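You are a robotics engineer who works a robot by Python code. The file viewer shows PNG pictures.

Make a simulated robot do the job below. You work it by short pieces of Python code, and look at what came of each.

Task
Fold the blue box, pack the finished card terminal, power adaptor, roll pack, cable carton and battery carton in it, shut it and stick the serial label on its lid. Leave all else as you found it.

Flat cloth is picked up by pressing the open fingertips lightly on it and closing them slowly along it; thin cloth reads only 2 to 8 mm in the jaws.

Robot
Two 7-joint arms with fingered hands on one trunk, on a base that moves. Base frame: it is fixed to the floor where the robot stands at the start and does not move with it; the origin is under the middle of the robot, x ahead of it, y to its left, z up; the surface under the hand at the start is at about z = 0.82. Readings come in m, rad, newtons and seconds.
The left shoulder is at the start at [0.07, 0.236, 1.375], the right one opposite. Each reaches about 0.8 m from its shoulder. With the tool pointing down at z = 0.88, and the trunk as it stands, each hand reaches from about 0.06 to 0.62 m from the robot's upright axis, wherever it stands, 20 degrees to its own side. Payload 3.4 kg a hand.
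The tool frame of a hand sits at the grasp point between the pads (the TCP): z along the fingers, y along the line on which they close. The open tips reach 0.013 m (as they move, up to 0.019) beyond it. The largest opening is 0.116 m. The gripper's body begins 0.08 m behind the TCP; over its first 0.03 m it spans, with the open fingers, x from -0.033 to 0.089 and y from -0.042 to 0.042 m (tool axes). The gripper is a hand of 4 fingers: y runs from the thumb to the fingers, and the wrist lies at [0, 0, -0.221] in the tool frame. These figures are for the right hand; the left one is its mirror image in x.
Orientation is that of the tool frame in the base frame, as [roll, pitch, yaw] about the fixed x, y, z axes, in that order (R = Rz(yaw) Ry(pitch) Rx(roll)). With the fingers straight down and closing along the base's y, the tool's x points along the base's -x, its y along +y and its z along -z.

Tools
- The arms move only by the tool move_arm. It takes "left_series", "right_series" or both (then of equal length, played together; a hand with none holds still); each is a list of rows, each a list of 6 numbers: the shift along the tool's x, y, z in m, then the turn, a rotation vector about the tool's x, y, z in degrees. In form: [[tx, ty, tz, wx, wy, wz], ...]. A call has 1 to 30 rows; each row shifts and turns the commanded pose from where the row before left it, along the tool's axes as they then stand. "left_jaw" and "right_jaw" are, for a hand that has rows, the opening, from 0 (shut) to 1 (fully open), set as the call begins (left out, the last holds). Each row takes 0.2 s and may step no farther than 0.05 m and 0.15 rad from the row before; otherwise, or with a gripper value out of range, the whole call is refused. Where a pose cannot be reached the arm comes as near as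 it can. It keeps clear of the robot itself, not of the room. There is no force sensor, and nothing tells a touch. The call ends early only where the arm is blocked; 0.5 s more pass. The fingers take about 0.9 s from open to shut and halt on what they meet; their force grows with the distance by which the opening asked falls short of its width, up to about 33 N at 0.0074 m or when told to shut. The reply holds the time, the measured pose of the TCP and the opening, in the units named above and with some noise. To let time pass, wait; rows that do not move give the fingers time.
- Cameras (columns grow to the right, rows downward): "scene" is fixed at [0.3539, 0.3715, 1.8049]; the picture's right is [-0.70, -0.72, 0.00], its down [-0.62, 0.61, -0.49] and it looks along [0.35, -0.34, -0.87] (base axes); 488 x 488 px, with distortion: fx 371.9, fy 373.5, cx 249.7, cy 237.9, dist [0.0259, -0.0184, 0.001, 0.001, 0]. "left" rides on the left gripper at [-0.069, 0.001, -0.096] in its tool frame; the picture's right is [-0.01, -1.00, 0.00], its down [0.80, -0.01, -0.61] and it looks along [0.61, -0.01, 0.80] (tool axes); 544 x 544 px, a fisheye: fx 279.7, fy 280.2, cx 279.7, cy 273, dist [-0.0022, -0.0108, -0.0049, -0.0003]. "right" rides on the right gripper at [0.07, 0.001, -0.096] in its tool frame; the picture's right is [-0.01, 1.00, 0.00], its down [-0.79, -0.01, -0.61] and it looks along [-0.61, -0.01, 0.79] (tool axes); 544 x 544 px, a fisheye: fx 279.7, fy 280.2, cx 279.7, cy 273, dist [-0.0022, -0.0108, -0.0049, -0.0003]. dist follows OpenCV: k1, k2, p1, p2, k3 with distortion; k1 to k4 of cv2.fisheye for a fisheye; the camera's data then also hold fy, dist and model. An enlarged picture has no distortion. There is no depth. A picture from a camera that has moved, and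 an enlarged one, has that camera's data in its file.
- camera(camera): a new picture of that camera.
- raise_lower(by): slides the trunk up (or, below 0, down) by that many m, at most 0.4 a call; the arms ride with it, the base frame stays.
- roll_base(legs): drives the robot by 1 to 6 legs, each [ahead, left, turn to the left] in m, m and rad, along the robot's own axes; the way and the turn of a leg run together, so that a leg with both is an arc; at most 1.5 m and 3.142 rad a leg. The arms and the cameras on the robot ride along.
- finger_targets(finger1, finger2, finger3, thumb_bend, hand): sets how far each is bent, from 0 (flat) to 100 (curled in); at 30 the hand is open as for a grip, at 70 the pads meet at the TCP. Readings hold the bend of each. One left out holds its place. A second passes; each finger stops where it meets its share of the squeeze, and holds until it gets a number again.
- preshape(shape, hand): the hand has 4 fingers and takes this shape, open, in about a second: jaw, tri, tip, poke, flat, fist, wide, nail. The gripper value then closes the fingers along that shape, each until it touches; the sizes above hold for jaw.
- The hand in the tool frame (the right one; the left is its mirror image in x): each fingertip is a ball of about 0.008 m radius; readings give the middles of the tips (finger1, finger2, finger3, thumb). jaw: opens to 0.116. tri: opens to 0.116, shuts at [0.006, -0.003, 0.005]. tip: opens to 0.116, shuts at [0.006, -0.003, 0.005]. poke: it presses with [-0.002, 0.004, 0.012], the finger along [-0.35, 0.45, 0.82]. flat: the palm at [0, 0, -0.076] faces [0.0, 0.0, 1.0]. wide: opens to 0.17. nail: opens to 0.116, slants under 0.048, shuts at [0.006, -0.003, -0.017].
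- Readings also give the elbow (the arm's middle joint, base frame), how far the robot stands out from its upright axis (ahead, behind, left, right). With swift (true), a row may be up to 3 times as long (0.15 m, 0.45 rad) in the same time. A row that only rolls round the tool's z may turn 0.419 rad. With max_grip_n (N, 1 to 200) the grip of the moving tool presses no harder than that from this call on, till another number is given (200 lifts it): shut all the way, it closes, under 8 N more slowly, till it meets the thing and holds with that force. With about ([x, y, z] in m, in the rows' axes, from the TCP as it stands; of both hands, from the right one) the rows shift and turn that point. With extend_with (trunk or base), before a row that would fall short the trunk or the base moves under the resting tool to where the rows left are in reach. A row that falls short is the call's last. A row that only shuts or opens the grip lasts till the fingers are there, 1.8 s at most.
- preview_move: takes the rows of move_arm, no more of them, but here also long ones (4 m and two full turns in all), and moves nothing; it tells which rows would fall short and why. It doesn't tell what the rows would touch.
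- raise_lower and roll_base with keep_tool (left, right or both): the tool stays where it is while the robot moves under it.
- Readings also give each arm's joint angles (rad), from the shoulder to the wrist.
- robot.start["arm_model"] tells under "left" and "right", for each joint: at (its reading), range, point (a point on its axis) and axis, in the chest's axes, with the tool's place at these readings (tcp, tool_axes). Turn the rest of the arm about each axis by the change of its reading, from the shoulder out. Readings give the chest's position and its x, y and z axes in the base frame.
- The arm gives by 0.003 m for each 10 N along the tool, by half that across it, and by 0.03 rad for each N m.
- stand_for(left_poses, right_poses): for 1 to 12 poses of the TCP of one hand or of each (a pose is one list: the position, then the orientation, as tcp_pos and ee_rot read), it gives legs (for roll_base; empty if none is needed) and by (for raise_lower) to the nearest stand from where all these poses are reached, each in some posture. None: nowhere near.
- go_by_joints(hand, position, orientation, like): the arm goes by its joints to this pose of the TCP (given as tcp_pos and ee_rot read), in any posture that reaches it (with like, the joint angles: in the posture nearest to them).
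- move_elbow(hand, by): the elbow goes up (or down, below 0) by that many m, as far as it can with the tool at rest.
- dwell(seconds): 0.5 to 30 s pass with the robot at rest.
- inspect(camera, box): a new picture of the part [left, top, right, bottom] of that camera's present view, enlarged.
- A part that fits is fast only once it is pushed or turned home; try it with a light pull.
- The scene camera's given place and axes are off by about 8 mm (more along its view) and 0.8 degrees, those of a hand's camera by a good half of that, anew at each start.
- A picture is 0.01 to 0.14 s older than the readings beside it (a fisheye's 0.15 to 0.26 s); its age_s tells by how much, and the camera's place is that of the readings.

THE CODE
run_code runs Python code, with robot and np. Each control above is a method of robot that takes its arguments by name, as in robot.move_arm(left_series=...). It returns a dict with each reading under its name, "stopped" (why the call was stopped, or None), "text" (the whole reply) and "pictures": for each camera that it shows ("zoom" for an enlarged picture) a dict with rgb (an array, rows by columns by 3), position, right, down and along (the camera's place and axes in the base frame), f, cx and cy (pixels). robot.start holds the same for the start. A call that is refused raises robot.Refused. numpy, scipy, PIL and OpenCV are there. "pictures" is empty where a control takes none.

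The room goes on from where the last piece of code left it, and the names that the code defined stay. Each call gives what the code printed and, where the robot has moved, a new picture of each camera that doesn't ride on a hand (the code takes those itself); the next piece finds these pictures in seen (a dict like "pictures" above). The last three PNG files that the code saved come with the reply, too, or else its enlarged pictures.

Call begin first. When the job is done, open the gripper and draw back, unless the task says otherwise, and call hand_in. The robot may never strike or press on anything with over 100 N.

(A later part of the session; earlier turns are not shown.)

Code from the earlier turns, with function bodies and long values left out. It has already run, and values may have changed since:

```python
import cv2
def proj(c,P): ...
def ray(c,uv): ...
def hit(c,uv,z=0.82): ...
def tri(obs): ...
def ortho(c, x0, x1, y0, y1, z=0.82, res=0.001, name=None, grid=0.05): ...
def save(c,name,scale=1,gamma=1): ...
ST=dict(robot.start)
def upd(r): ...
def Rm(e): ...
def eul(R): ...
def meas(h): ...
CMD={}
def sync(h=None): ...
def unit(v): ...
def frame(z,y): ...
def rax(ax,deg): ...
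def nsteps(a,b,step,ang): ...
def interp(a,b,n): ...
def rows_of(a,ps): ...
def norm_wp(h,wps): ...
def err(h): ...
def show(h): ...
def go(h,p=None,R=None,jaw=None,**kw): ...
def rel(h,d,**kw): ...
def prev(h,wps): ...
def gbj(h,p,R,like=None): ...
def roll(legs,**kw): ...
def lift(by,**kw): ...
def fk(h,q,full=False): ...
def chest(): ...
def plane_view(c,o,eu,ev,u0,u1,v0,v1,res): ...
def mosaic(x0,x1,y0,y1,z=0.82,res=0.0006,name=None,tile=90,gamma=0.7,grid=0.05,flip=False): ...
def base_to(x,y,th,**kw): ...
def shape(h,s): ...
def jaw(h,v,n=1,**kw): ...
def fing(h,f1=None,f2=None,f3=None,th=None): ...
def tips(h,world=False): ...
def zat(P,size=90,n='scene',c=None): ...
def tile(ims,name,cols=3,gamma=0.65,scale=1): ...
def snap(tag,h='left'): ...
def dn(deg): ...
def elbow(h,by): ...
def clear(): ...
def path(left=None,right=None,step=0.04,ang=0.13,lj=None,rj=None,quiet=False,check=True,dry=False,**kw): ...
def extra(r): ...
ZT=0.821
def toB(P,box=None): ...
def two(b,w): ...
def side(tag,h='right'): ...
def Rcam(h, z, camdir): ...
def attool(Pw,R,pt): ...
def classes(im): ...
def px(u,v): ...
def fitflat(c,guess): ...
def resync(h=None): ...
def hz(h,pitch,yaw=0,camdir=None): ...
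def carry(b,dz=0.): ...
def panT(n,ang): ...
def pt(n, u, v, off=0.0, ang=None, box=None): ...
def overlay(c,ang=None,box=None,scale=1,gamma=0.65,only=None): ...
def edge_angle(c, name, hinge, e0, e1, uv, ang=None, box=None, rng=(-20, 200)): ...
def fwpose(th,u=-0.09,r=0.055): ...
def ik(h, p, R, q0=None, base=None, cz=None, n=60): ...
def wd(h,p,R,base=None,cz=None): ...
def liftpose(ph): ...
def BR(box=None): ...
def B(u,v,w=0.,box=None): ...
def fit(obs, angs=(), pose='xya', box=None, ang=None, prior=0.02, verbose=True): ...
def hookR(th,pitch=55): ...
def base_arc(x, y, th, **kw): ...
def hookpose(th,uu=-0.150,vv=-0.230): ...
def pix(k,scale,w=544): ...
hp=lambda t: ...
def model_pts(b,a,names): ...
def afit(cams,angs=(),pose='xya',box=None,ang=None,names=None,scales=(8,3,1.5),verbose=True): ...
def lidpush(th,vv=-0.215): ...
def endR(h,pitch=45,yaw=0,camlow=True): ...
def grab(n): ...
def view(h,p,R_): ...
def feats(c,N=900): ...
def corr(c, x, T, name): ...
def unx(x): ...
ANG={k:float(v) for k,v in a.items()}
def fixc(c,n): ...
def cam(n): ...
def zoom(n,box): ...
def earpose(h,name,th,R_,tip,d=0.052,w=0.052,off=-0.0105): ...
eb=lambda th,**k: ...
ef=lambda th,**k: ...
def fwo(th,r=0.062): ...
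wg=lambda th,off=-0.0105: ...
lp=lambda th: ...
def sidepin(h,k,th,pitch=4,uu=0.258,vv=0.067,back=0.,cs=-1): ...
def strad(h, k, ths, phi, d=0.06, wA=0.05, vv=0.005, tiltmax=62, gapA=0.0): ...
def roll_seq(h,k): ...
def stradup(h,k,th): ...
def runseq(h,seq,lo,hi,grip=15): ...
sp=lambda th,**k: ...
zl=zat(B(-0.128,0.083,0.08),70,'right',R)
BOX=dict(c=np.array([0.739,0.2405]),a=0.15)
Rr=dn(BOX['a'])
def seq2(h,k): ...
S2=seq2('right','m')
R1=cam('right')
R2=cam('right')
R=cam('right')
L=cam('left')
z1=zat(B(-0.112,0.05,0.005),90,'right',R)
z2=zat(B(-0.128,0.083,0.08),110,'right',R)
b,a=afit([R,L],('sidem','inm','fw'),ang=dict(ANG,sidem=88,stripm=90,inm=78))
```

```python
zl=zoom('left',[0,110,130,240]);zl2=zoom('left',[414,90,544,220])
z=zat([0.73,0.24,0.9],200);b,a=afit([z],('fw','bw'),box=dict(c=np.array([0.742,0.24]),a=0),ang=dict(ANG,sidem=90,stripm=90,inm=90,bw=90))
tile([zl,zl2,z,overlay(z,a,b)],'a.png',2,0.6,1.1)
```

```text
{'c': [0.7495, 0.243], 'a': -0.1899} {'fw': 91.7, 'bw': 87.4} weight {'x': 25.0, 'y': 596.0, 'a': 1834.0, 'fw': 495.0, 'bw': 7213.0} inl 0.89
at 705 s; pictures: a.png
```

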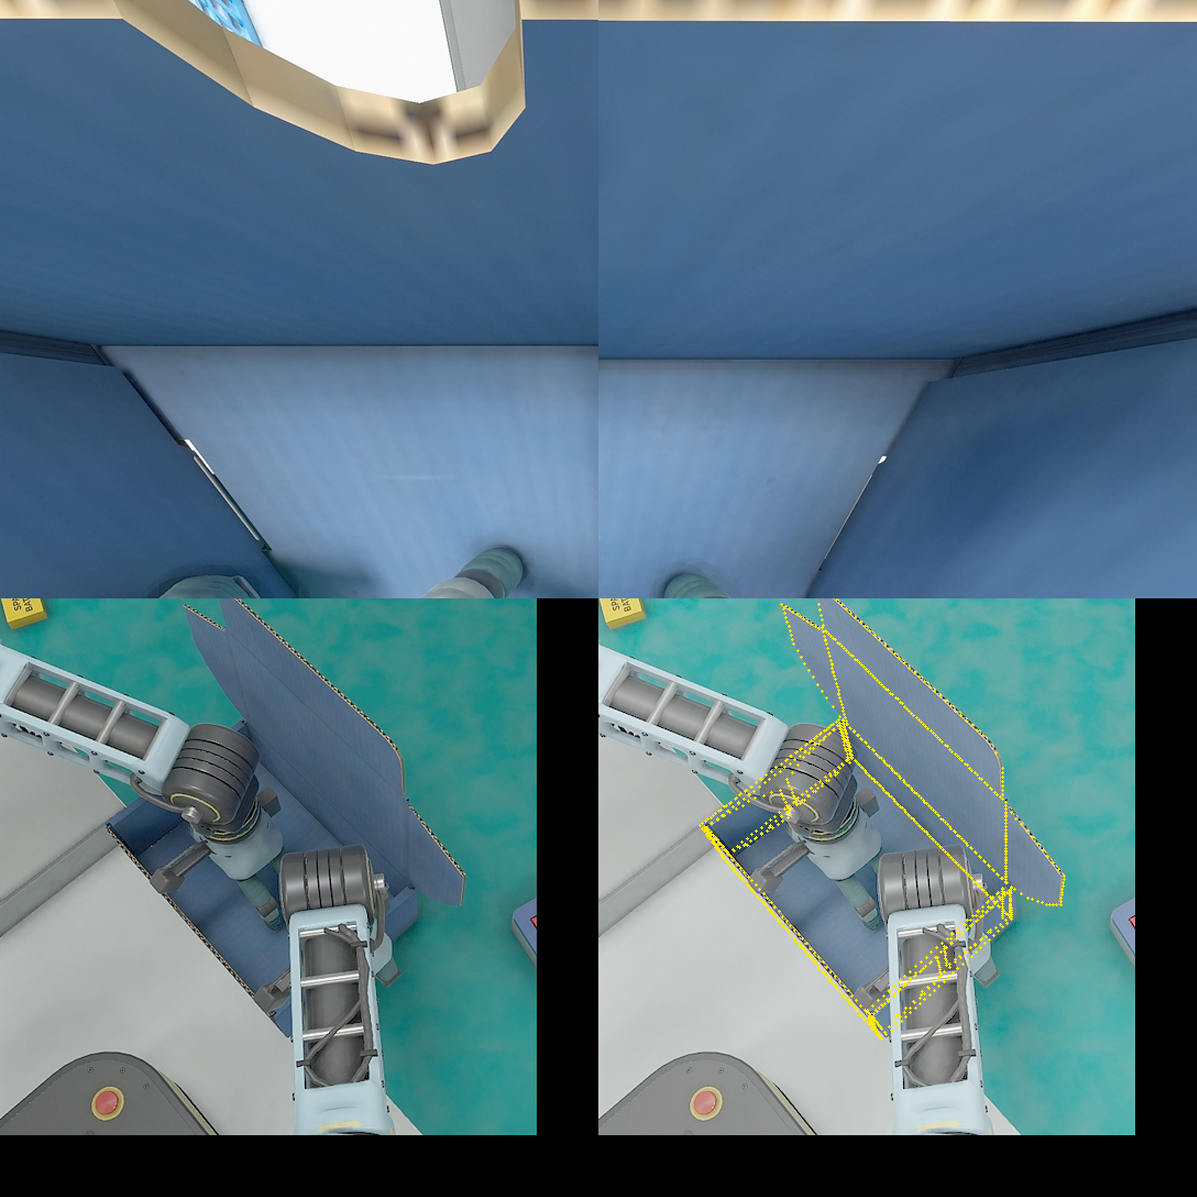

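```python
BOX=dict(c=np.array([0.7495,0.242]),a=-0.1);ANG.update(sidem=90,stripm=90,inm=90,fw=90,bw=87.5)
go('right',CMD['right'][0]+[0.005,0,0],jaw=0.35,step=0.002);jaw('right',0.45,n=3)
zl=zoom('left',[0,110,130,240])
path(right=[(CMD['right'][0]+[0,0,0.09],None),([0.50,0.25,0.98],None)],left=[(CMD['left'][0]+[0,0,0.125],None),(B(0.0,0.03,0.16),None)],step=0.025)
L=cam('left');z=zat([0.75,0.24,0.9],200);b,a=afit([z,L],('fw','bw'))
tile([zl,L,z],'a.png',3,0.6,0.95)
```

```text
right p [0.6179 0.2431 0.8553] z [-0. -0. -1.] y [ 1.    0.01 -0.  ] err mm [-2.1 -0.1 -1.7] deg [-0.2  0.1  0.1] gap 0.0443 q [ 0.83  0.59 -1.35  1.53  0.96 -1.34 -0.63]
left p [0.7497 0.2704 0.9813] z [-0.  0. -1.] y [-1.    0.02  0.  ] err mm [ 0.1 -1.6  0.3] deg [ 0.1  0.1 -0.2] gap 0.0926 q [ 1.06  0.25 -1.37  1.61 -2.06  1.64  2.85]
right p [0.4979 0.2501 0.9805] z [-0. -0. -1.] y [ 1.    0.01 -0.  ] err mm [-2.1  0.1  0.5] deg [-0.2  0.1  0.1] gap 0.0522 q [ 0.9   1.04 -1.15  1.89  1.2  -1.51 -0.78]
{'c': [0.7478, 0.2429], 'a': -0.3559} {'fw': 91.6, 'bw': 87.5} weight {'x': 124.0, 'y': 1065.0, 'a': 2928.0, 'fw': 1258.0, 'bw': 8010.0} inl 0.84
at 710 s; pictures: scene, a.png
```

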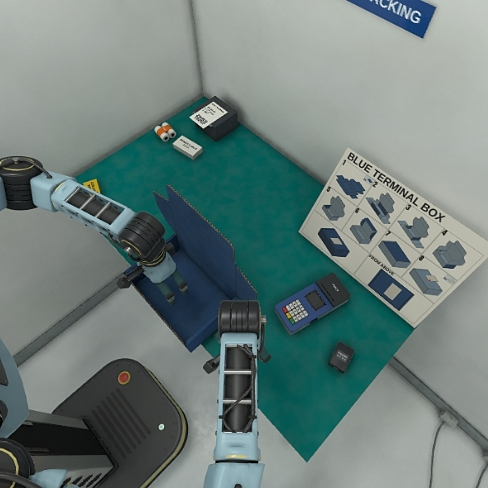

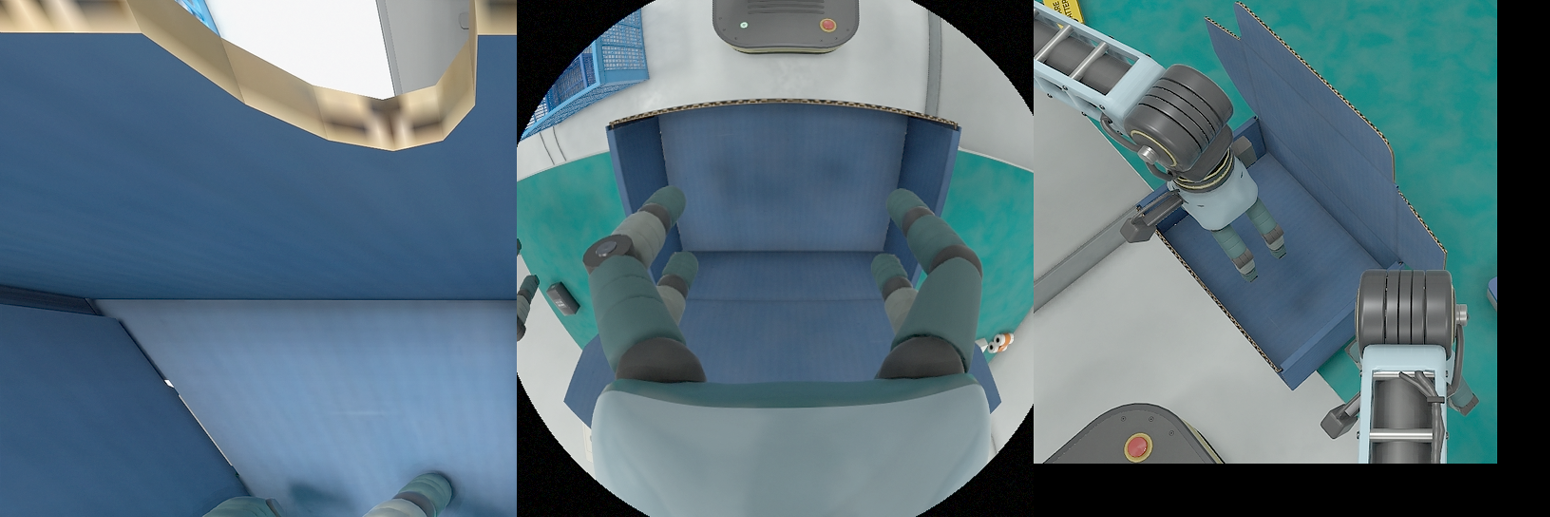

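```python
BOX=b;ANG.update(fw=91,bw=87.5)
Rl=BR()@rax([1,0,0],-15)@dn(180)
path(left=[(B(0,0.135,0.13),Rl)],lj=0.9);resync('left');T=tips('left').copy();W_=T@Rl.T
i2=np.argsort(W_[:,1])[:2];tp=T[i2].mean(0);print(i2,tp)
path(left=[(attool(B(0,0.108,0.035),Rl,tp),Rl)],step=0.02)
path(left=[(attool(B(0,0.0965-0.058,0.035),Rl,tp),Rl)],step=0.006)
path(left=[(attool(B(0,0.055,0.035),Rl,tp),Rl),(attool(B(0,0.07,0.15),Rl,tp),Rl),([1.0,0.27,0.98],dn(180))],step=0.025)
go('right',[0.42,0.30,0.98])
z=zat([0.75,0.19,0.9],200);b,a=afit([z],('fw','bw'),box=dict(c=BOX['c']+[0,-0.058],a=0));BOX=b
zt=zat([0.49,0.0,0.84],90);za=zat([0.34,0.06,0.84],50);zb=zat([1.24,0.22,0.83],45);zc=zat([1.21,-0.1,0.83],70);zp=zat([1.2,-0.24,0.9],70)
tile([overlay(z,a,b),zt,za,zb,zc,zp],'a.png',3,0.7,1)
```

```text
left p [0.7502 0.3782 0.9512] z [-0.   -0.25 -0.97] y [-1.    0.01  0.  ] err mm [1.6 0.3 0.2] deg [0.3 0.1 0. ] gap 0.1042 q [ 0.57  0.29 -1.35  2.07 -2.76  1.83  3.01]
[2 1] [0.0189 0.0001 0.0036]
left p [0.7483 0.366  0.8553] z [-0.   -0.26 -0.97] y [-1.    0.01 -0.  ] err mm [-0.4 -4.1  0.7] deg [-0.1 -0.1 -0.1] gap 0.1042 q [ 0.5   0.28 -1.43  1.79 -2.87  1.54  2.98]
left p [0.7464 0.2978 0.8551] z [ 0.   -0.26 -0.97] y [-1.    0.01 -0.01] err mm [-1.8 -2.8  0.5] deg [-0.1 -0.3 -0.1] gap 0.1042 q [ 0.59  0.23 -1.34  1.61 -2.77  1.47  2.85]
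left p [0.9984 0.2707 0.9793] z [-0.   -0.01 -1.  ] y [-1. -0.  0.] err mm [-1.6  0.7 -0.7] deg [-0.4  0.1  0.2] gap 0.1042 q [ 0.62  0.93 -0.85  1.97 -2.09  1.66  2.39]
right p [0.4205 0.2981 0.9776] z [-0.   -0.01 -1.  ] y [ 1.    0.01 -0.  ] err mm [ 0.5 -1.9 -2.4] deg [-0.3  0.1  0.3] gap 0.0522 q [ 0.81  1.36 -1.15  2.02  1.28 -1.34 -0.91]
{'c': [0.7505, 0.183], 'a': -0.4297} {'fw': 89.6, 'bw': 87.9} weight {'x': 62.0, 'y': 505.0, 'a': 1194.0, 'fw': 482.0, 'bw': 4777.0} inl 0.76
at 722 s; pictures: scene, a.png
```

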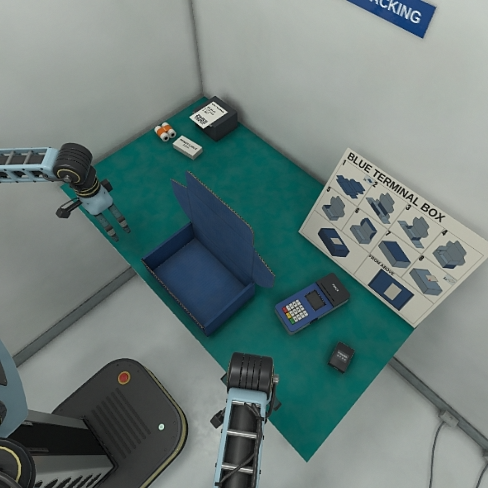

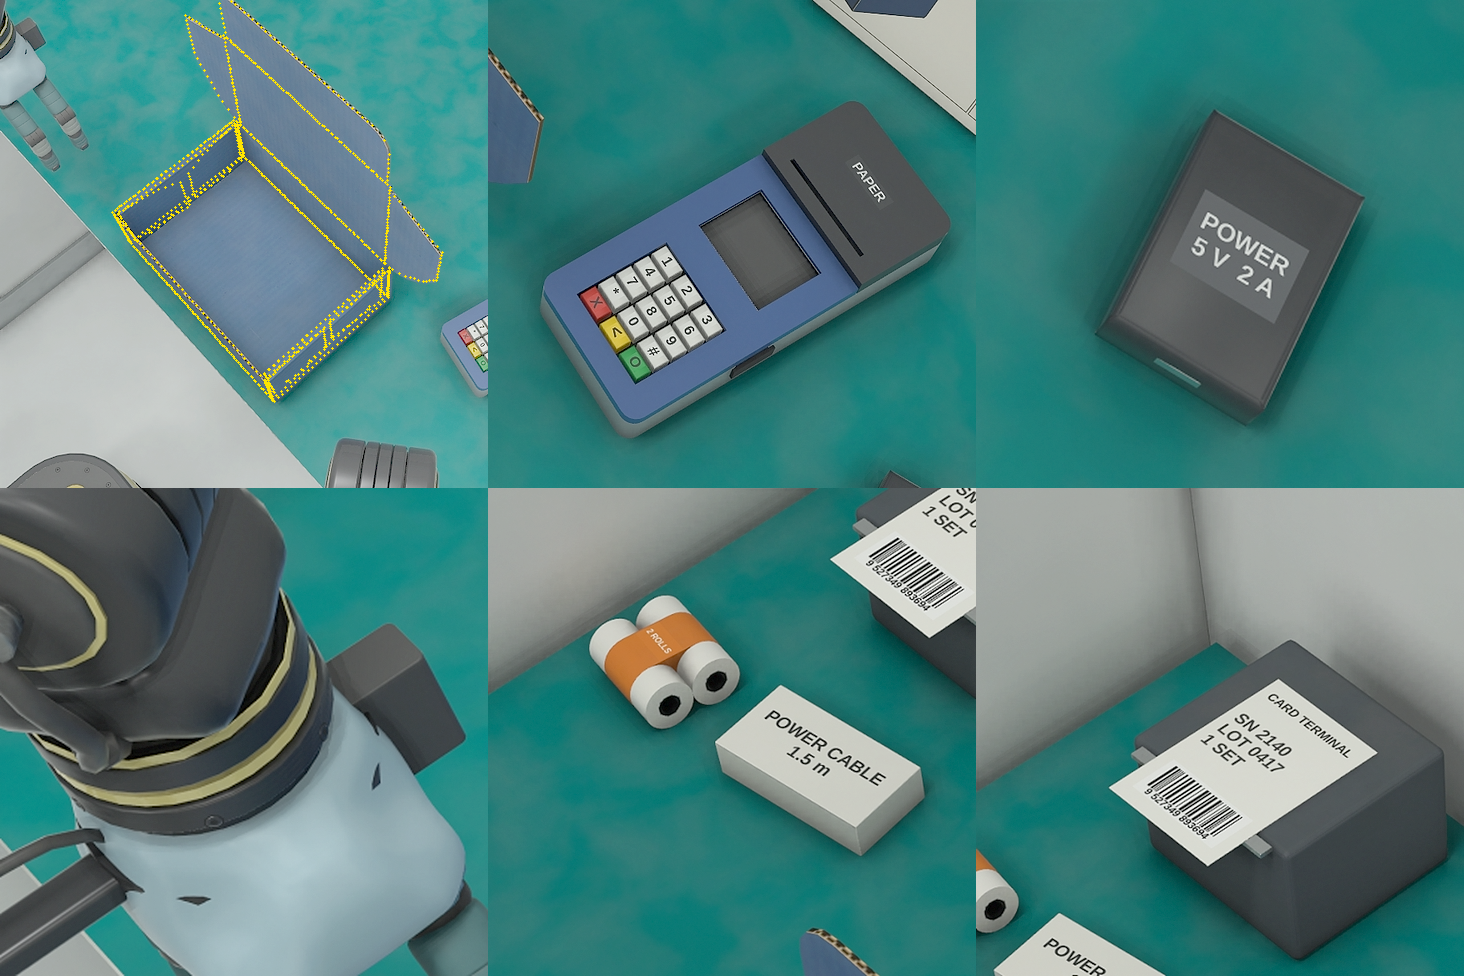

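```python
Z0=0.8185
def height(c,top,bot):
    p=hit(c,bot,Z0);zs=np.arange(Z0,Z0+0.15,0.0002);e=[np.linalg.norm(proj(c,np.array([p[0],p[1],z]))-np.array(top)) for z in zs];return zs[int(np.argmin(e))]-Z0
def rect(c,pts,h):
    P=np.array([hit(c,p,Z0+h)[:2] for p in pts]);e=np.roll(P,-1,0)-P
    print('centre',P.mean(0),'sides',np.linalg.norm(e,axis=1),'dirs',np.degrees(np.arctan2(e[:,1],e[:,0])).round(1),'h',round(h,4));return P
o=lambda pts,ox,oy:[(u-ox,v-oy) for u,v in pts]
hc=height(zc,(858-488,826-488),(861-488,856-488));rect(zc,o([(781,685),(924,771),(858,826),(715,737)],488,488),hc)
ha=height(za,(1262-976,412),(1247-976,425));rect(za,o([(1215,110),(1365,198),(1262,412),(1112,325)],976,0),ha)
print('rolls',[hit(zc,p,Z0+0.0145) for p in o([(669,705),(716,680)],488,488)],[hit(zc,p,Z0+0.029) for p in o([(671,686),(719,661),(606,620),(655,597)],488,488)])
roll([[0.08,-0.10,0]])
go('right',[0.47,0.13,0.99],dn(0),jaw=1);resync();R=cam('right')
zb=zat([1.24,0.22,0.83],45)
a1=ortho(R,0.28,0.60,-0.14,0.16,z=Z0+0.03,res=0.0005);tile([a1,R,zb],'a.png',3,0.6,0.8)
```

```text
centre [ 1.1637 -0.1176] sides [0.0965 0.0471 0.0966 0.0467] dirs [-171.6   95.8    8.1  -84.4] h 0.0216
centre [0.3352 0.0578] sides [0.0435 0.0637 0.0422 0.0647] dirs [-166.4  103.6   14.9  -75.2] h 0.018
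rolls [array([ 1.2493, -0.0878,  0.833 ]), array([ 1.2462, -0.1159,  0.833 ])] [array([ 1.2456, -0.0898,  0.8475]), array([ 1.2423, -0.118 ,  0.8475]), array([ 1.3058, -0.0945,  0.8475]), array([ 1.3013, -0.1227,  0.8475])]
base [0.6676, 0.6068, -1.573] stopped None out [0.469, 0.263, 0.518, 0.565]
right p [0.4686 0.1297 0.9916] z [ 0. -0. -1.] y [1. 0. 0.] err mm [-1.4 -0.3  1.6] deg [-0.1 -0.1  0.2] gap 0.1147 q [ 0.99  0.77 -1.16  1.71  1.16 -1.6  -0.73]
at 726 s; pictures: scene, a.png
```

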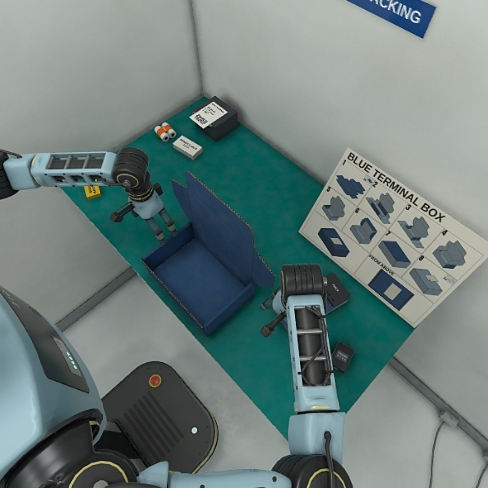

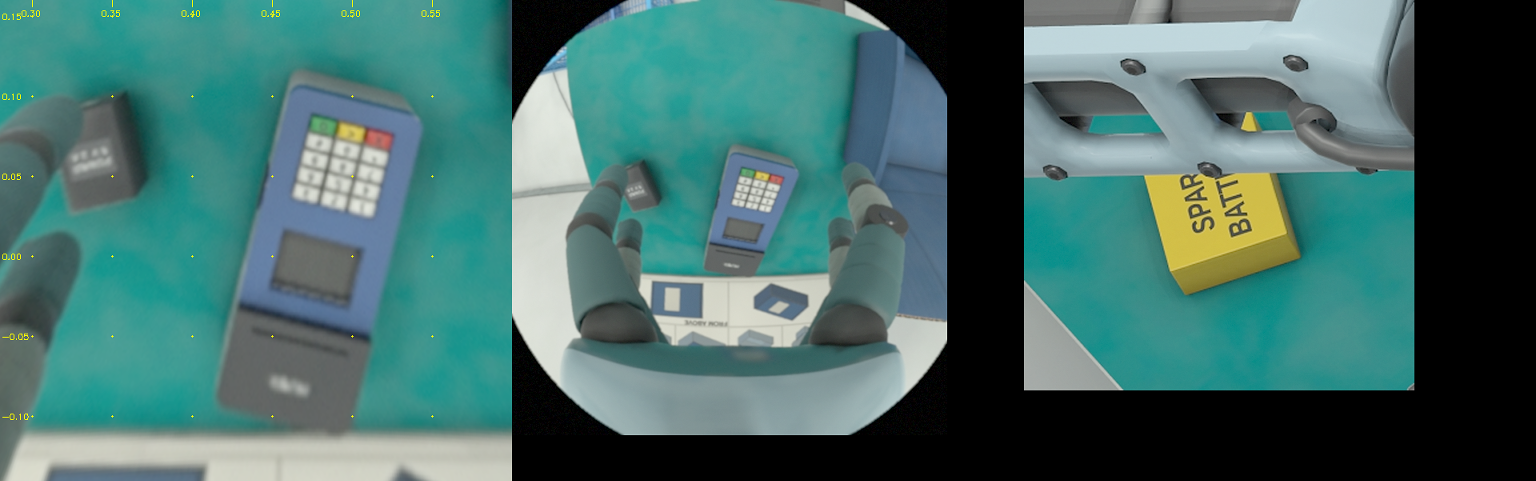

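```python
rz=zat([0.485,0.0,0.85],190,'right',R);ra=zat([0.335,0.06,0.84],90,'right',R)
tile([rz,ra],'a.png',2,0.6,1.3)
print(tri([(R,(293.75,217.5)),(zt,(146,365))]),tri([(R,(273.75,331)),(zt,(380,182))]))
hb=height(zb,((1286-1024)/0.8,234/0.8),((1301-1024)/0.8,258/0.8));print(hb,[hit(zb,((u-1024)/0.8,v/0.8),Z0+hb) for u,v in((1286,234),(1170,270))])
```

```text
(array([0.4798, 0.0935, 0.8763]), [0.0002396347555619949, 0.000234112759653974]) (array([ 0.4619, -0.0633,  0.8633]), [0.0011165335002011748, 0.0011155843393959436])
0.015399999999998304 [array([1.2063, 0.2138, 0.8339]), array([1.2223, 0.2537, 0.8339])]
at 726 s; pictures: a.png
```

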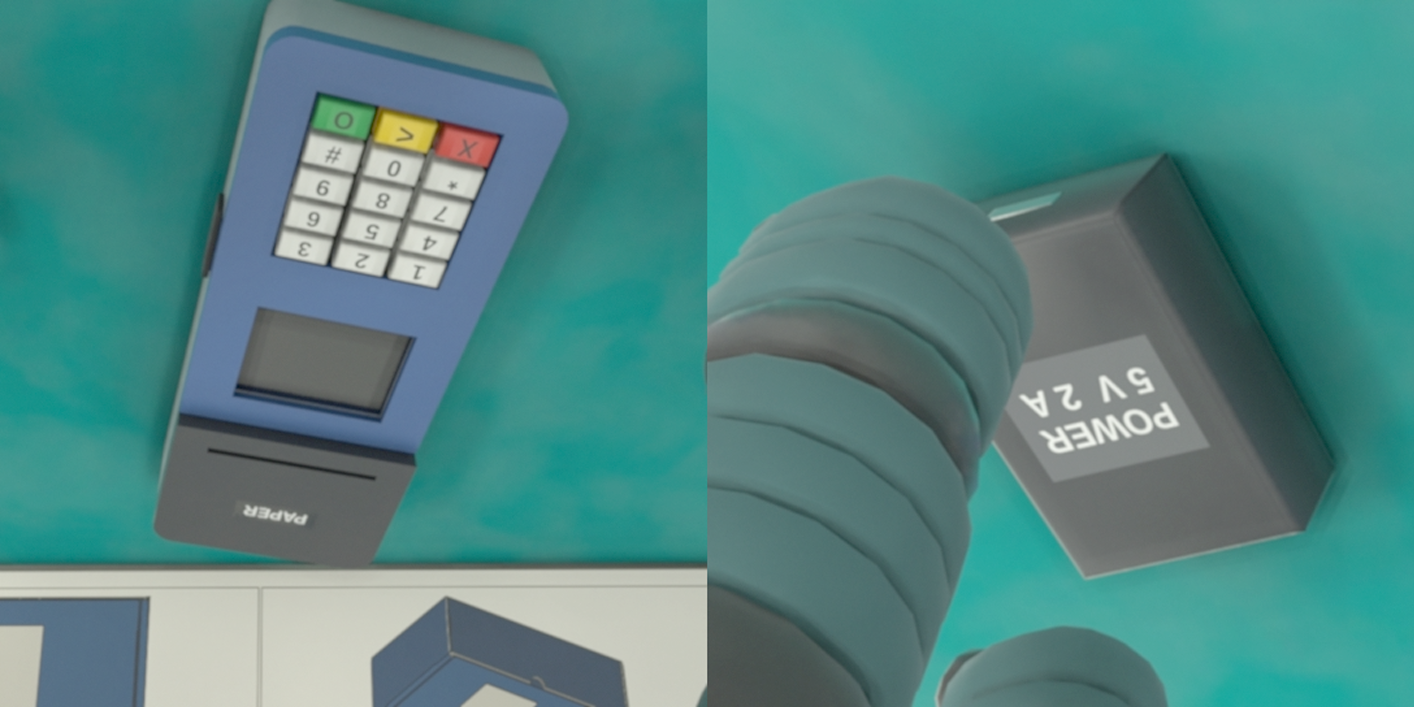

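```python
f1=lambda u,v:(u/1.3,v/1.3);f2=lambda u,v:((u-707.2)/1.3,v/1.3)
ha=height(ra,f2(1115,212),f2(1167,153));print(ha,height(ra,f2(1305,531),f2(1337,462)),[hit(ra,f2(*p),Z0+ha) for p in((1115,212),(1305,531),(1085,578))])
ht=height(rz,f1(566,108),f1(537,55));print(ht,height(zt,(626-488,419),(630-488,440)))
for hh in(0.03,):
    print([hit(rz,f1(*p),Z0+hh).round(4) for p in((255,80),(181,412),(535,185),(418,450),(330,39),(500,83))])
    print([hit(zt,(u-488,v),Z0+hh).round(4) for u,v in((660,403),(855,293),(590,250),(762,155),(545,320),(605,410))])
print('hump',[hit(rz,f1(*p),Z0+0.044).round(4) for p in((180,424),(416,464),(175,541),(350,565))],[hit(zt,(u-488,v),Z0+0.044).round(4) for u,v in((859,286),(768,150),(872,108),(946,212))])
print('button',[hit(rz,f1(*p),Z0+0.02).round(4) for p in((220,195),(206,275))])
```

```text
0.02379999999999738 0.022999999999997467 [array([0.3465, 0.0917, 0.8423]), array([0.3629, 0.0315, 0.8423]), array([0.3207, 0.0215, 0.8423])]
0.035999999999996035 0.030999999999996586
[array([0.4586, 0.0922, 0.8485]), array([ 0.4301, -0.0287,  0.8485]), array([0.5383, 0.0599, 0.8485]), array([ 0.5132, -0.0478,  0.8485]), array([0.4784, 0.1034, 0.8485]), array([0.5241, 0.0911, 0.8485])]
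[array([0.4621, 0.0903, 0.8485]), array([ 0.4317, -0.0199,  0.8485]), array([0.5388, 0.0578, 0.8485]), array([ 0.5122, -0.0429,  0.8485]), array([0.5295, 0.1002, 0.8485]), array([0.4783, 0.1118, 0.8485])]
hump [array([ 0.4316, -0.0208,  0.8625]), array([ 0.5103, -0.0402,  0.8625]), array([ 0.4254, -0.0799,  0.8625]), array([ 0.4898, -0.0944,  0.8625])] [array([ 0.4314, -0.0184,  0.8625]), array([ 0.5095, -0.0412,  0.8625]), array([ 0.4875, -0.097 ,  0.8625]), array([ 0.4257, -0.0793,  0.8625])]
button [array([0.4468, 0.0512, 0.8385]), array([0.4409, 0.0218, 0.8385])]
at 726 s; pictures: none, as the robot has not moved
```

```python
go('left',[0.95,0.30,1.0])
base_to(0.66,0.53,np.radians(-90),keep_tool='both');lift(-0.05,keep_tool='both');print(clear())
TC=np.array([0.4811,0.0058]);ta=75.5;tl=np.array([np.cos(np.radians(ta)),np.sin(np.radians(ta))])
gp=np.r_[TC-0.028*tl,Z0+0.0185]
go('right',gp+[0,0,0.075],dn(ta-90),jaw=1);resync('right');go('right',gp+[0,0,0.05])
R=cam('right');im=overlay(R,only=['x'],scale=1.3)
def mark(im,c,P,scale=1,col=(255,255,0)):
    for u,v in (proj(c,np.array(P,float))+0.5)*scale-0.5: cv2.circle(im,(int(round(u)),int(round(v))),2,col,-1)
    return im
def outline(c,a,L,W,z):
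    e=np.array([np.cos(np.radians(a)),np.sin(np.radians(a))]);n=np.array([-e[1],e[0]])
    P=np.array([np.r_[c+s*L/2*e+t*W/2*n,z] for s,t in((1,1),(1,-1),(-1,-1),(-1,1))])
    return np.vstack([np.linspace(p,q,12) for p,q in zip(P,np.roll(P,-1,0))])
save(mark(im,R,outline(TC,ta,0.197,0.0835,Z0+0.033),1.3),'a.png')
```

```text
left p [0.9501 0.2986 1.0009] z [-0.   -0.01 -1.  ] y [-1. -0.  0.] err mm [ 0.1 -1.4  0.9] deg [-0.3  0.1 -0. ] gap 0.1042 q [ 0.34  1.47 -0.73  2.41 -1.94  1.39  2.5 ]
base [0.6671, 0.5805, -1.576] stopped None out [0.501, 0.263, 0.576, 0.491]
chest [0.6635, 0.5783, 1.3172] None [-0.82, 0.12]
0.117
right p [ 0.4752 -0.0216  0.9114] z [ 0.  0. -1.] y [ 0.97 -0.25 -0.  ] err mm [ 1.1 -0.3 -0.6] deg [ 0.3 -0.   0.1] gap 0.1147 q [ 1.1   0.24 -1.16  0.67  1.07 -1.38 -0.94]
right p [ 0.4733 -0.0221  0.8875] z [-0. -0. -1.] y [ 0.97 -0.25 -0.  ] err mm [-0.8 -0.8  0.5] deg [0. 0. 0.] gap 0.1147 q [ 1.08  0.2  -1.17  0.58  1.06 -1.32 -0.98]
at 733 s; pictures: scene, a.png
```

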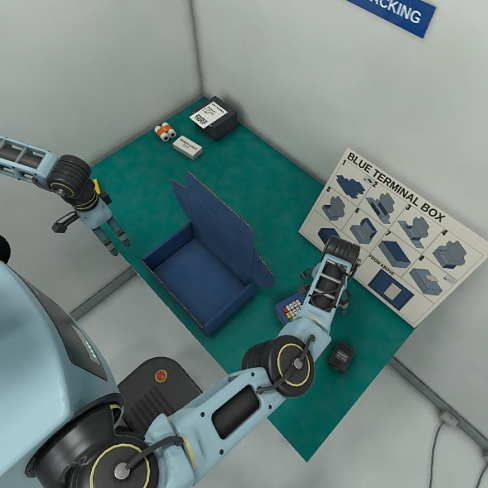

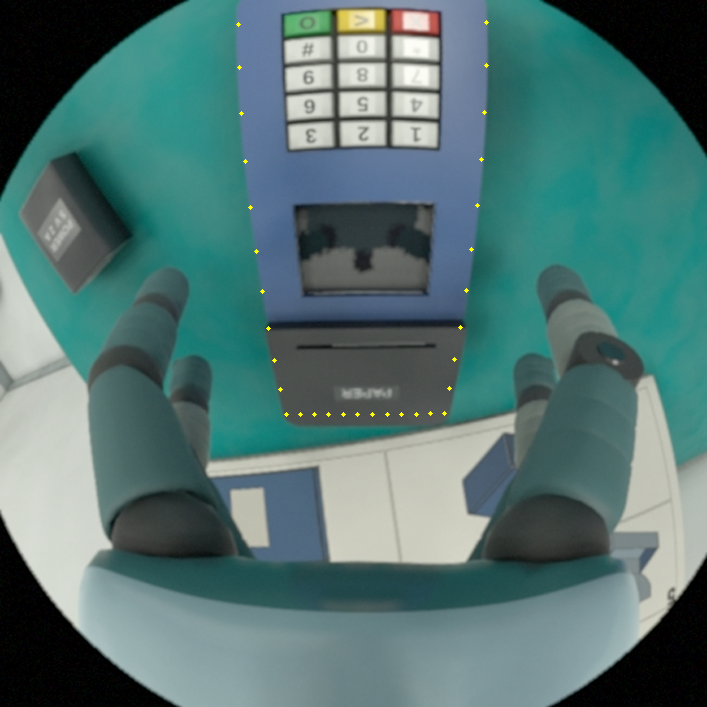

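```python
lift(-0.035,keep_tool='right')
go('right',gp,dn(ta-90),step=0.015)
jaw('right',0,max_grip_n=33);show('right');print(tips('right'))
go('right',gp+[0,0,0.015],step=0.005)
go('right',gp+[0,0.02,0.11],step=0.015)
R=cam('right');save(R,'a.png',1,0.7)
```

```text
chest [0.6643, 0.5784, 1.2813] None [-0.785, 0.155]
right p [ 0.4734 -0.0198  0.8387] z [ 0.  0. -1.] y [ 0.97 -0.25  0.  ] err mm [-0.7  1.5  1.7] deg [ 0.2 -0.1  0.1] gap 0.1147 q [ 1.09  0.16 -1.18  0.48  1.09 -1.28 -1.01]
right p [ 0.473  -0.0204  0.8371] z [ 0.  0. -1.] y [ 0.97 -0.25  0.  ] err mm [-1.1  0.9  0.1] deg [ 0.2 -0.1  0.1] gap 0.0752 q [ 1.08  0.16 -1.18  0.49  1.08 -1.28 -1.01]
[[ 0.0184  0.0475  0.0052]
 [-0.0189  0.0486  0.0047]
 [-0.0184 -0.0449  0.0051]
 [ 0.0178 -0.0455  0.0048]]
right p [ 0.4731 -0.0197  0.8512] z [ 0. -0. -1.] y [ 0.97 -0.25  0.  ] err mm [-1.   1.6 -0.8] deg [-0.  -0.1 -0. ] gap 0.0751 q [ 1.08  0.21 -1.18  0.6   1.08 -1.33 -0.96]
right p [0.4733 0.0002 0.9498] z [ 0. -0. -1.] y [ 0.97 -0.25  0.  ] err mm [-0.8  1.5  2.8] deg [-0.  -0.1 -0. ] gap 0.0753 q [ 1.12  0.45 -1.12  1.11  1.1  -1.6  -0.75]
at 740 s; pictures: scene, a.png
```

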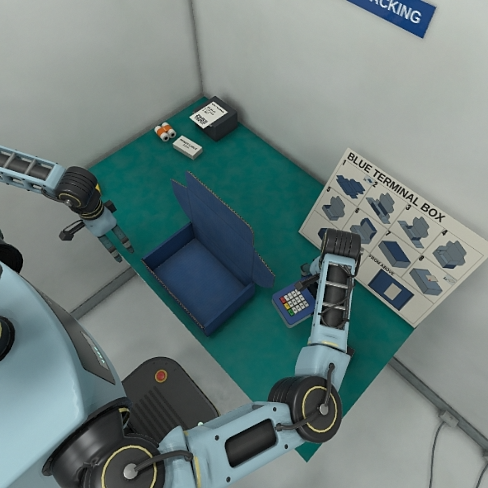

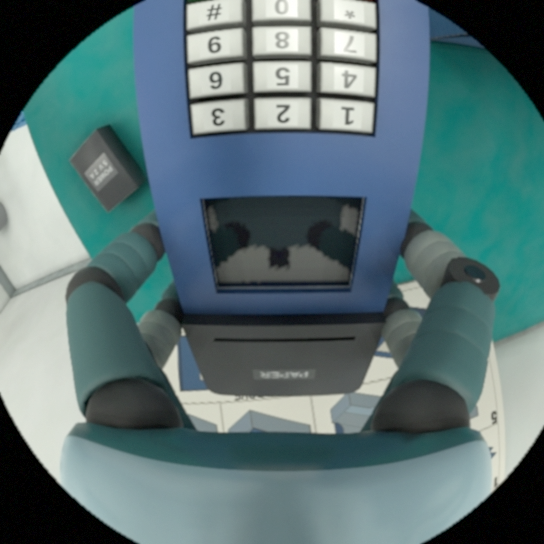

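```python
go('left',[1.0,0.28,0.96]);print(clear())
Rt=dn(-90+BOX['a'])
path(right=[([0.46,0.19,0.955],dn(-45)),([0.50,0.20,0.955],Rt),(B(-0.028,0.0,0.134),Rt),(B(-0.028,-0.016,0.115),Rt)],step=0.025,ang=0.08)
R=cam('right');z=zat([0.75,0.19,0.9],200);b,a=afit([z],('fw','bw'))
tile([overlay(R,a,b),overlay(z,a,b)],'a.png',2,0.9,1.2)
```

```text
left p [0.9996 0.2792 0.9599] z [ 0. -0. -1.] y [-1. -0. -0.] err mm [-0.4 -0.8 -0.1] deg [0. 0. 0.] gap 0.1042 q [ 0.36  1.73 -0.82  2.39 -1.82  1.15  2.35]
0.114
right p [0.7214 0.1662 0.9362] z [ 0.    0.01 -1.  ] y [-0.01 -1.   -0.01] err mm [-1.  -1.   0.2] deg [ 0.6 -0.1  0. ] gap 0.0744 q [ 0.95  0.06 -1.27  1.46  0.93 -1.72  1.27]
{'c': [0.7505, 0.1829], 'a': -0.5031} {'fw': 89.6, 'bw': 87.9} weight {'x': 53.0, 'y': 528.0, 'a': 1211.0, 'fw': 483.0, 'bw': 5410.0} inl 0.78
at 748 s; pictures: scene, a.png
```

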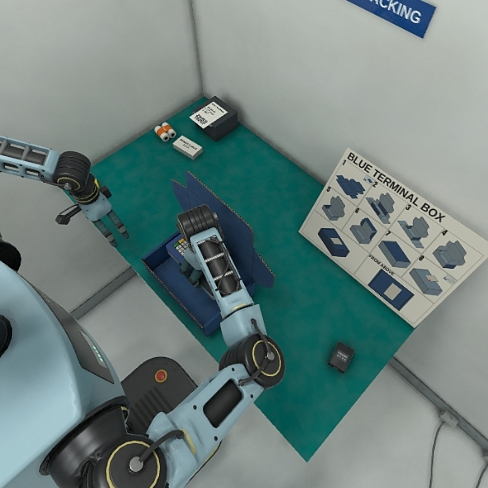

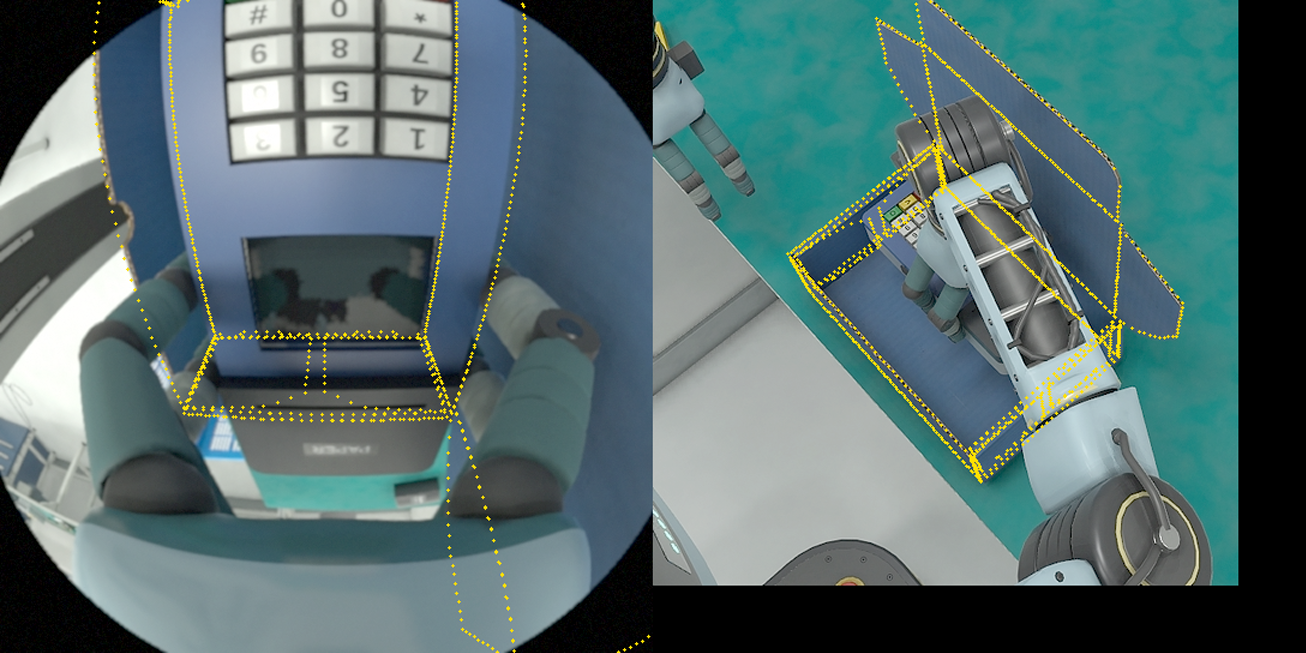

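```python
BOX=b
go('right',B(-0.028,-0.016,0.04),step=0.015);go('right',B(-0.028,-0.016,0.0185),step=0.005)
jaw('right',0.76,n=3)
go('right',B(-0.028,-0.015,0.13),step=0.015)
Rr=dn(BOX['a'])
path(right=[(B(-0.005,0.03,0.13),dn(-45)),(B(-0.005,0.055,0.13),Rr)],rj=0.85);resync('right')
R=cam('right');a1=ortho(R,0.60,0.90,0.08,0.29,z=ZT+0.033,res=0.0004,grid=0.02);save(a1,'a.png',1,0.7)
```

```text
right p [0.7224 0.169  0.8623] z [ 0.    0.01 -1.  ] y [-0.01 -1.   -0.01] err mm [0.  1.8 1.3] deg [ 0.6 -0.1  0. ] gap 0.0744 q [ 0.88  0.04 -1.36  1.31  0.87 -1.54  1.22]
right p [0.7204 0.1691 0.8426] z [ 0.    0.01 -1.  ] y [-0.01 -1.   -0.01] err mm [-2.   1.9  3.1] deg [ 0.5 -0.1  0. ] gap 0.0747 q [ 0.85  0.02 -1.37  1.26  0.84 -1.49  1.19]
right p [0.7234 0.1688 0.9519] z [-0.  0. -1.] y [-0.01 -1.   -0.  ] err mm [1.  0.6 0.9] deg [ 0.2  0.2 -0.1] gap 0.0873 q [ 0.98  0.05 -1.26  1.49  0.96 -1.75  1.29]
right p [0.746  0.2383 0.9529] z [-0.    0.01 -1.  ] y [ 1.   -0.01 -0.  ] err mm [0.  0.3 1.9] deg [0.3 0.1 0.2] gap 0.0971 q [ 1.1   0.05 -1.49  1.67  1.11 -1.66  0.01]
at 758 s; pictures: scene, a.png
```

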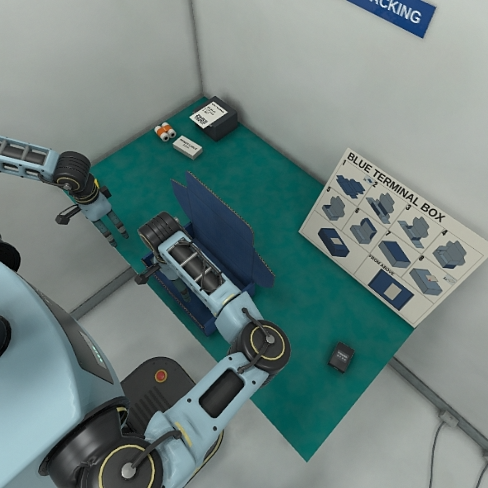

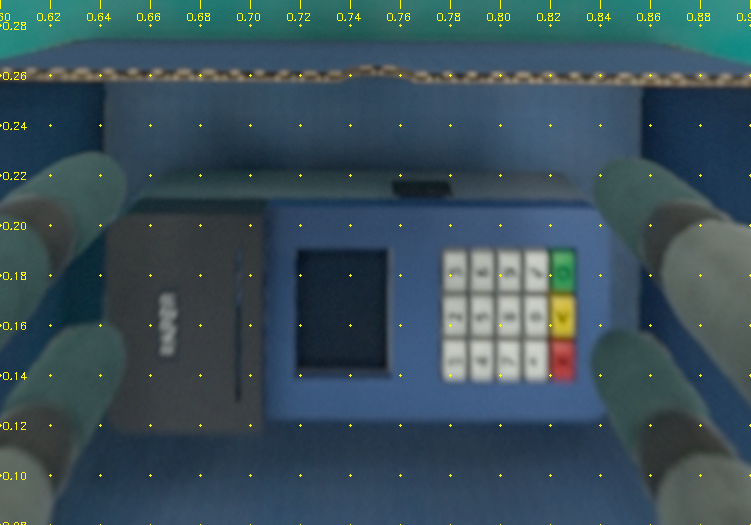

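```python
go('right',B(-0.005,0.0535,0.10));e=err('right')[0];print(e)
go('right',B(-0.005,0.0535,0.024)-e,step=0.012)
go('right',B(-0.005,0.027,0.024)-e,step=0.004)
path(right=[(B(-0.005,0.036,0.026),None),(B(-0.005,0.04,0.135),None)],step=0.015)
R=cam('right');a1=ortho(R,0.60,0.90,0.06,0.29,z=ZT+0.033,res=0.0004,grid=0.02)
AC=np.array([0.3335,0.0565]);aa=104.5
path(right=[([0.50,0.21,0.96],dn(0)),(np.r_[AC,0.90],dn(aa-90))],rj=0.62);resync('right')
R=cam('right');im=mark(overlay(R,only=['x']),R,outline(AC,aa,0.064,0.043,Z0+0.0235))
tile([a1,im],'a.png',2,0.8)
```

```text
right p [0.746  0.2378 0.9211] z [-0.    0.01 -1.  ] y [ 1.   -0.01 -0.  ] err mm [0.  1.3 0.1] deg [0. 0. 0.] gap 0.0971 q [ 1.06  0.05 -1.54  1.61  1.06 -1.59 -0.02]
[0.     0.0013 0.0001]
right p [0.7478 0.2361 0.844 ] z [-0.    0.01 -1.  ] y [ 1.   -0.01 -0.  ] err mm [ 1.8  1.  -0.9] deg [0. 0. 0.] gap 0.0971 q [ 0.97  0.02 -1.64  1.44  0.98 -1.42 -0.08]
right p [0.7442 0.2078 0.8431] z [ 0.    0.01 -1.  ] y [ 1.   -0.01  0.  ] err mm [-1.5 -0.8 -1.8] deg [-0.  -0.1 -0. ] gap 0.0972 q [ 0.99  0.   -1.62  1.34  1.01 -1.4  -0.16]
right p [0.7451 0.2245 0.9564] z [ 0.  0. -1.] y [ 1.   -0.01  0.  ] err mm [-0.8  1.5  0.4] deg [-0.1 -0.1 -0. ] gap 0.0971 q [ 1.13  0.05 -1.49  1.62  1.13 -1.64 -0.03]
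right p [0.3333 0.057  0.8975] z [-0. -0. -1.] y [ 0.97  0.25 -0.  ] err mm [-0.2  0.5 -2.5] deg [-0.2  0.2 -0.2] gap 0.0714 q [ 1.09  0.88 -1.36  1.32  1.31 -1.33 -1.38]
at 770 s; pictures: scene, a.png
```

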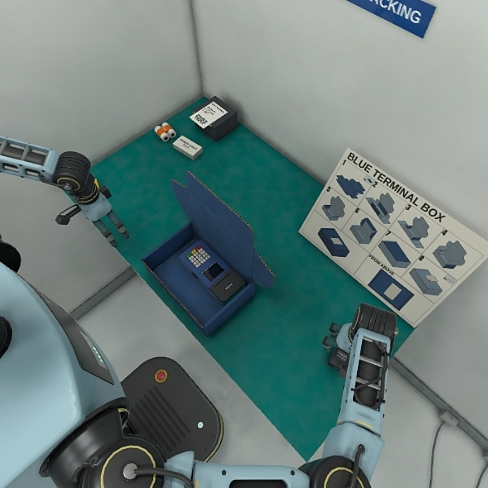

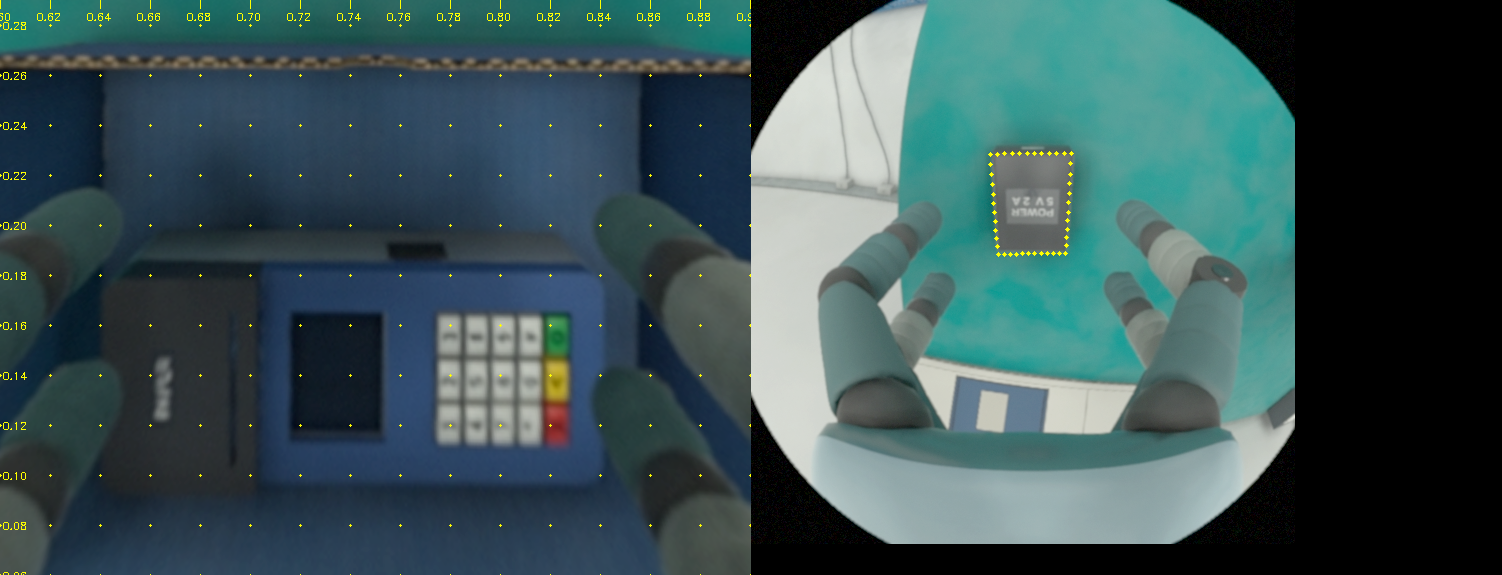

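```python
go('right',np.r_[AC,Z0+0.0175],step=0.015)
jaw('right',0,max_grip_n=15);show('right')
go('right',np.r_[AC,Z0+0.04],step=0.008)
path(right=[(np.r_[AC+[0.03,0.03],0.95],None),([0.48,0.22,0.96],dn(0)),(B(-0.055,0.037,0.125),dn(BOX['a']))],step=0.03)
z=zat([0.75,0.19,0.9],200);R=cam('right');b,a=afit([z,R],('fw','bw'));BOX=b
go('right',B(-0.055,0.037,0.10));e=err('right')[0]
go('right',B(-0.055,0.037,0.035)-e,step=0.015);go('right',B(-0.055,0.037,0.0175)-e,step=0.005)
jaw('right',0.44,n=3)
go('right',B(-0.055,0.037,0.055)-e,step=0.012)
R=cam('right');save(R,'a.png',1,0.7)
```

```text
right p [0.3344 0.058  0.8364] z [-0. -0. -1.] y [ 0.97  0.25 -0.  ] err mm [0.9 1.5 0.4] deg [0. 0. 0.] gap 0.0714 q [ 1.    0.8  -1.38  1.19  1.28 -1.22 -1.42]
right p [0.3342 0.058  0.8363] z [-0. -0. -1.] y [ 0.97  0.25 -0.  ] err mm [0.7 1.5 0.3] deg [ 0.1  0.  -0. ] gap 0.0388 q [ 1.    0.8  -1.38  1.19  1.28 -1.22 -1.42]
right p [0.3317 0.0556 0.8576] z [-0. -0. -1.] y [ 0.97  0.25 -0.  ] err mm [-1.8 -0.9 -0.9] deg [0. 0. 0.] gap 0.0388 q [ 1.03  0.83 -1.36  1.24  1.28 -1.26 -1.41]
right p [0.6972 0.2234 0.9472] z [ 0.01  0.   -1.  ] y [ 1.   -0.01  0.01] err mm [1.4 3.  1.2] deg [ 0.2 -0.4 -0. ] gap 0.0388 q [ 1.09  0.23 -1.45  1.79  1.11 -1.66 -0.05]
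{'c': [0.7499, 0.1827], 'a': -0.4669} {'fw': 89.7, 'bw': 88.0} weight {'x': 61.0, 'y': 898.0, 'a': 2161.0, 'fw': 1009.0, 'bw': 5476.0} inl 0.77
right p [0.6958 0.223  0.9244] z [ 0. -0. -1.] y [ 1.   -0.01  0.  ] err mm [0.6 2.9 3.4] deg [-0.  -0.3 -0.1] gap 0.0388 q [ 1.05  0.23 -1.48  1.76  1.07 -1.62 -0.07]
right p [0.6966 0.2185 0.8543] z [ 0. -0. -1.] y [ 1.   -0.01  0.  ] err mm [1.9 1.3 1.7] deg [-0.  -0.3 -0.1] gap 0.0388 q [ 0.97  0.2  -1.58  1.6   0.98 -1.46 -0.13]
right p [0.6951 0.2193 0.8383] z [ 0. -0. -1.] y [ 1.   -0.01  0.  ] err mm [0.4 2.1 3.2] deg [-0.1 -0.3 -0.1] gap 0.0387 q [ 0.95  0.2  -1.59  1.56  0.96 -1.43 -0.14]
right p [0.6937 0.2183 0.8732] z [ 0.01  0.   -1.  ] y [ 1.   -0.01  0.01] err mm [-1.   1.1  0.6] deg [ 0.1 -0.4 -0.1] gap 0.0506 q [ 0.99  0.22 -1.55  1.66  1.   -1.5  -0.12]
at 786 s; pictures: scene, a.png
```

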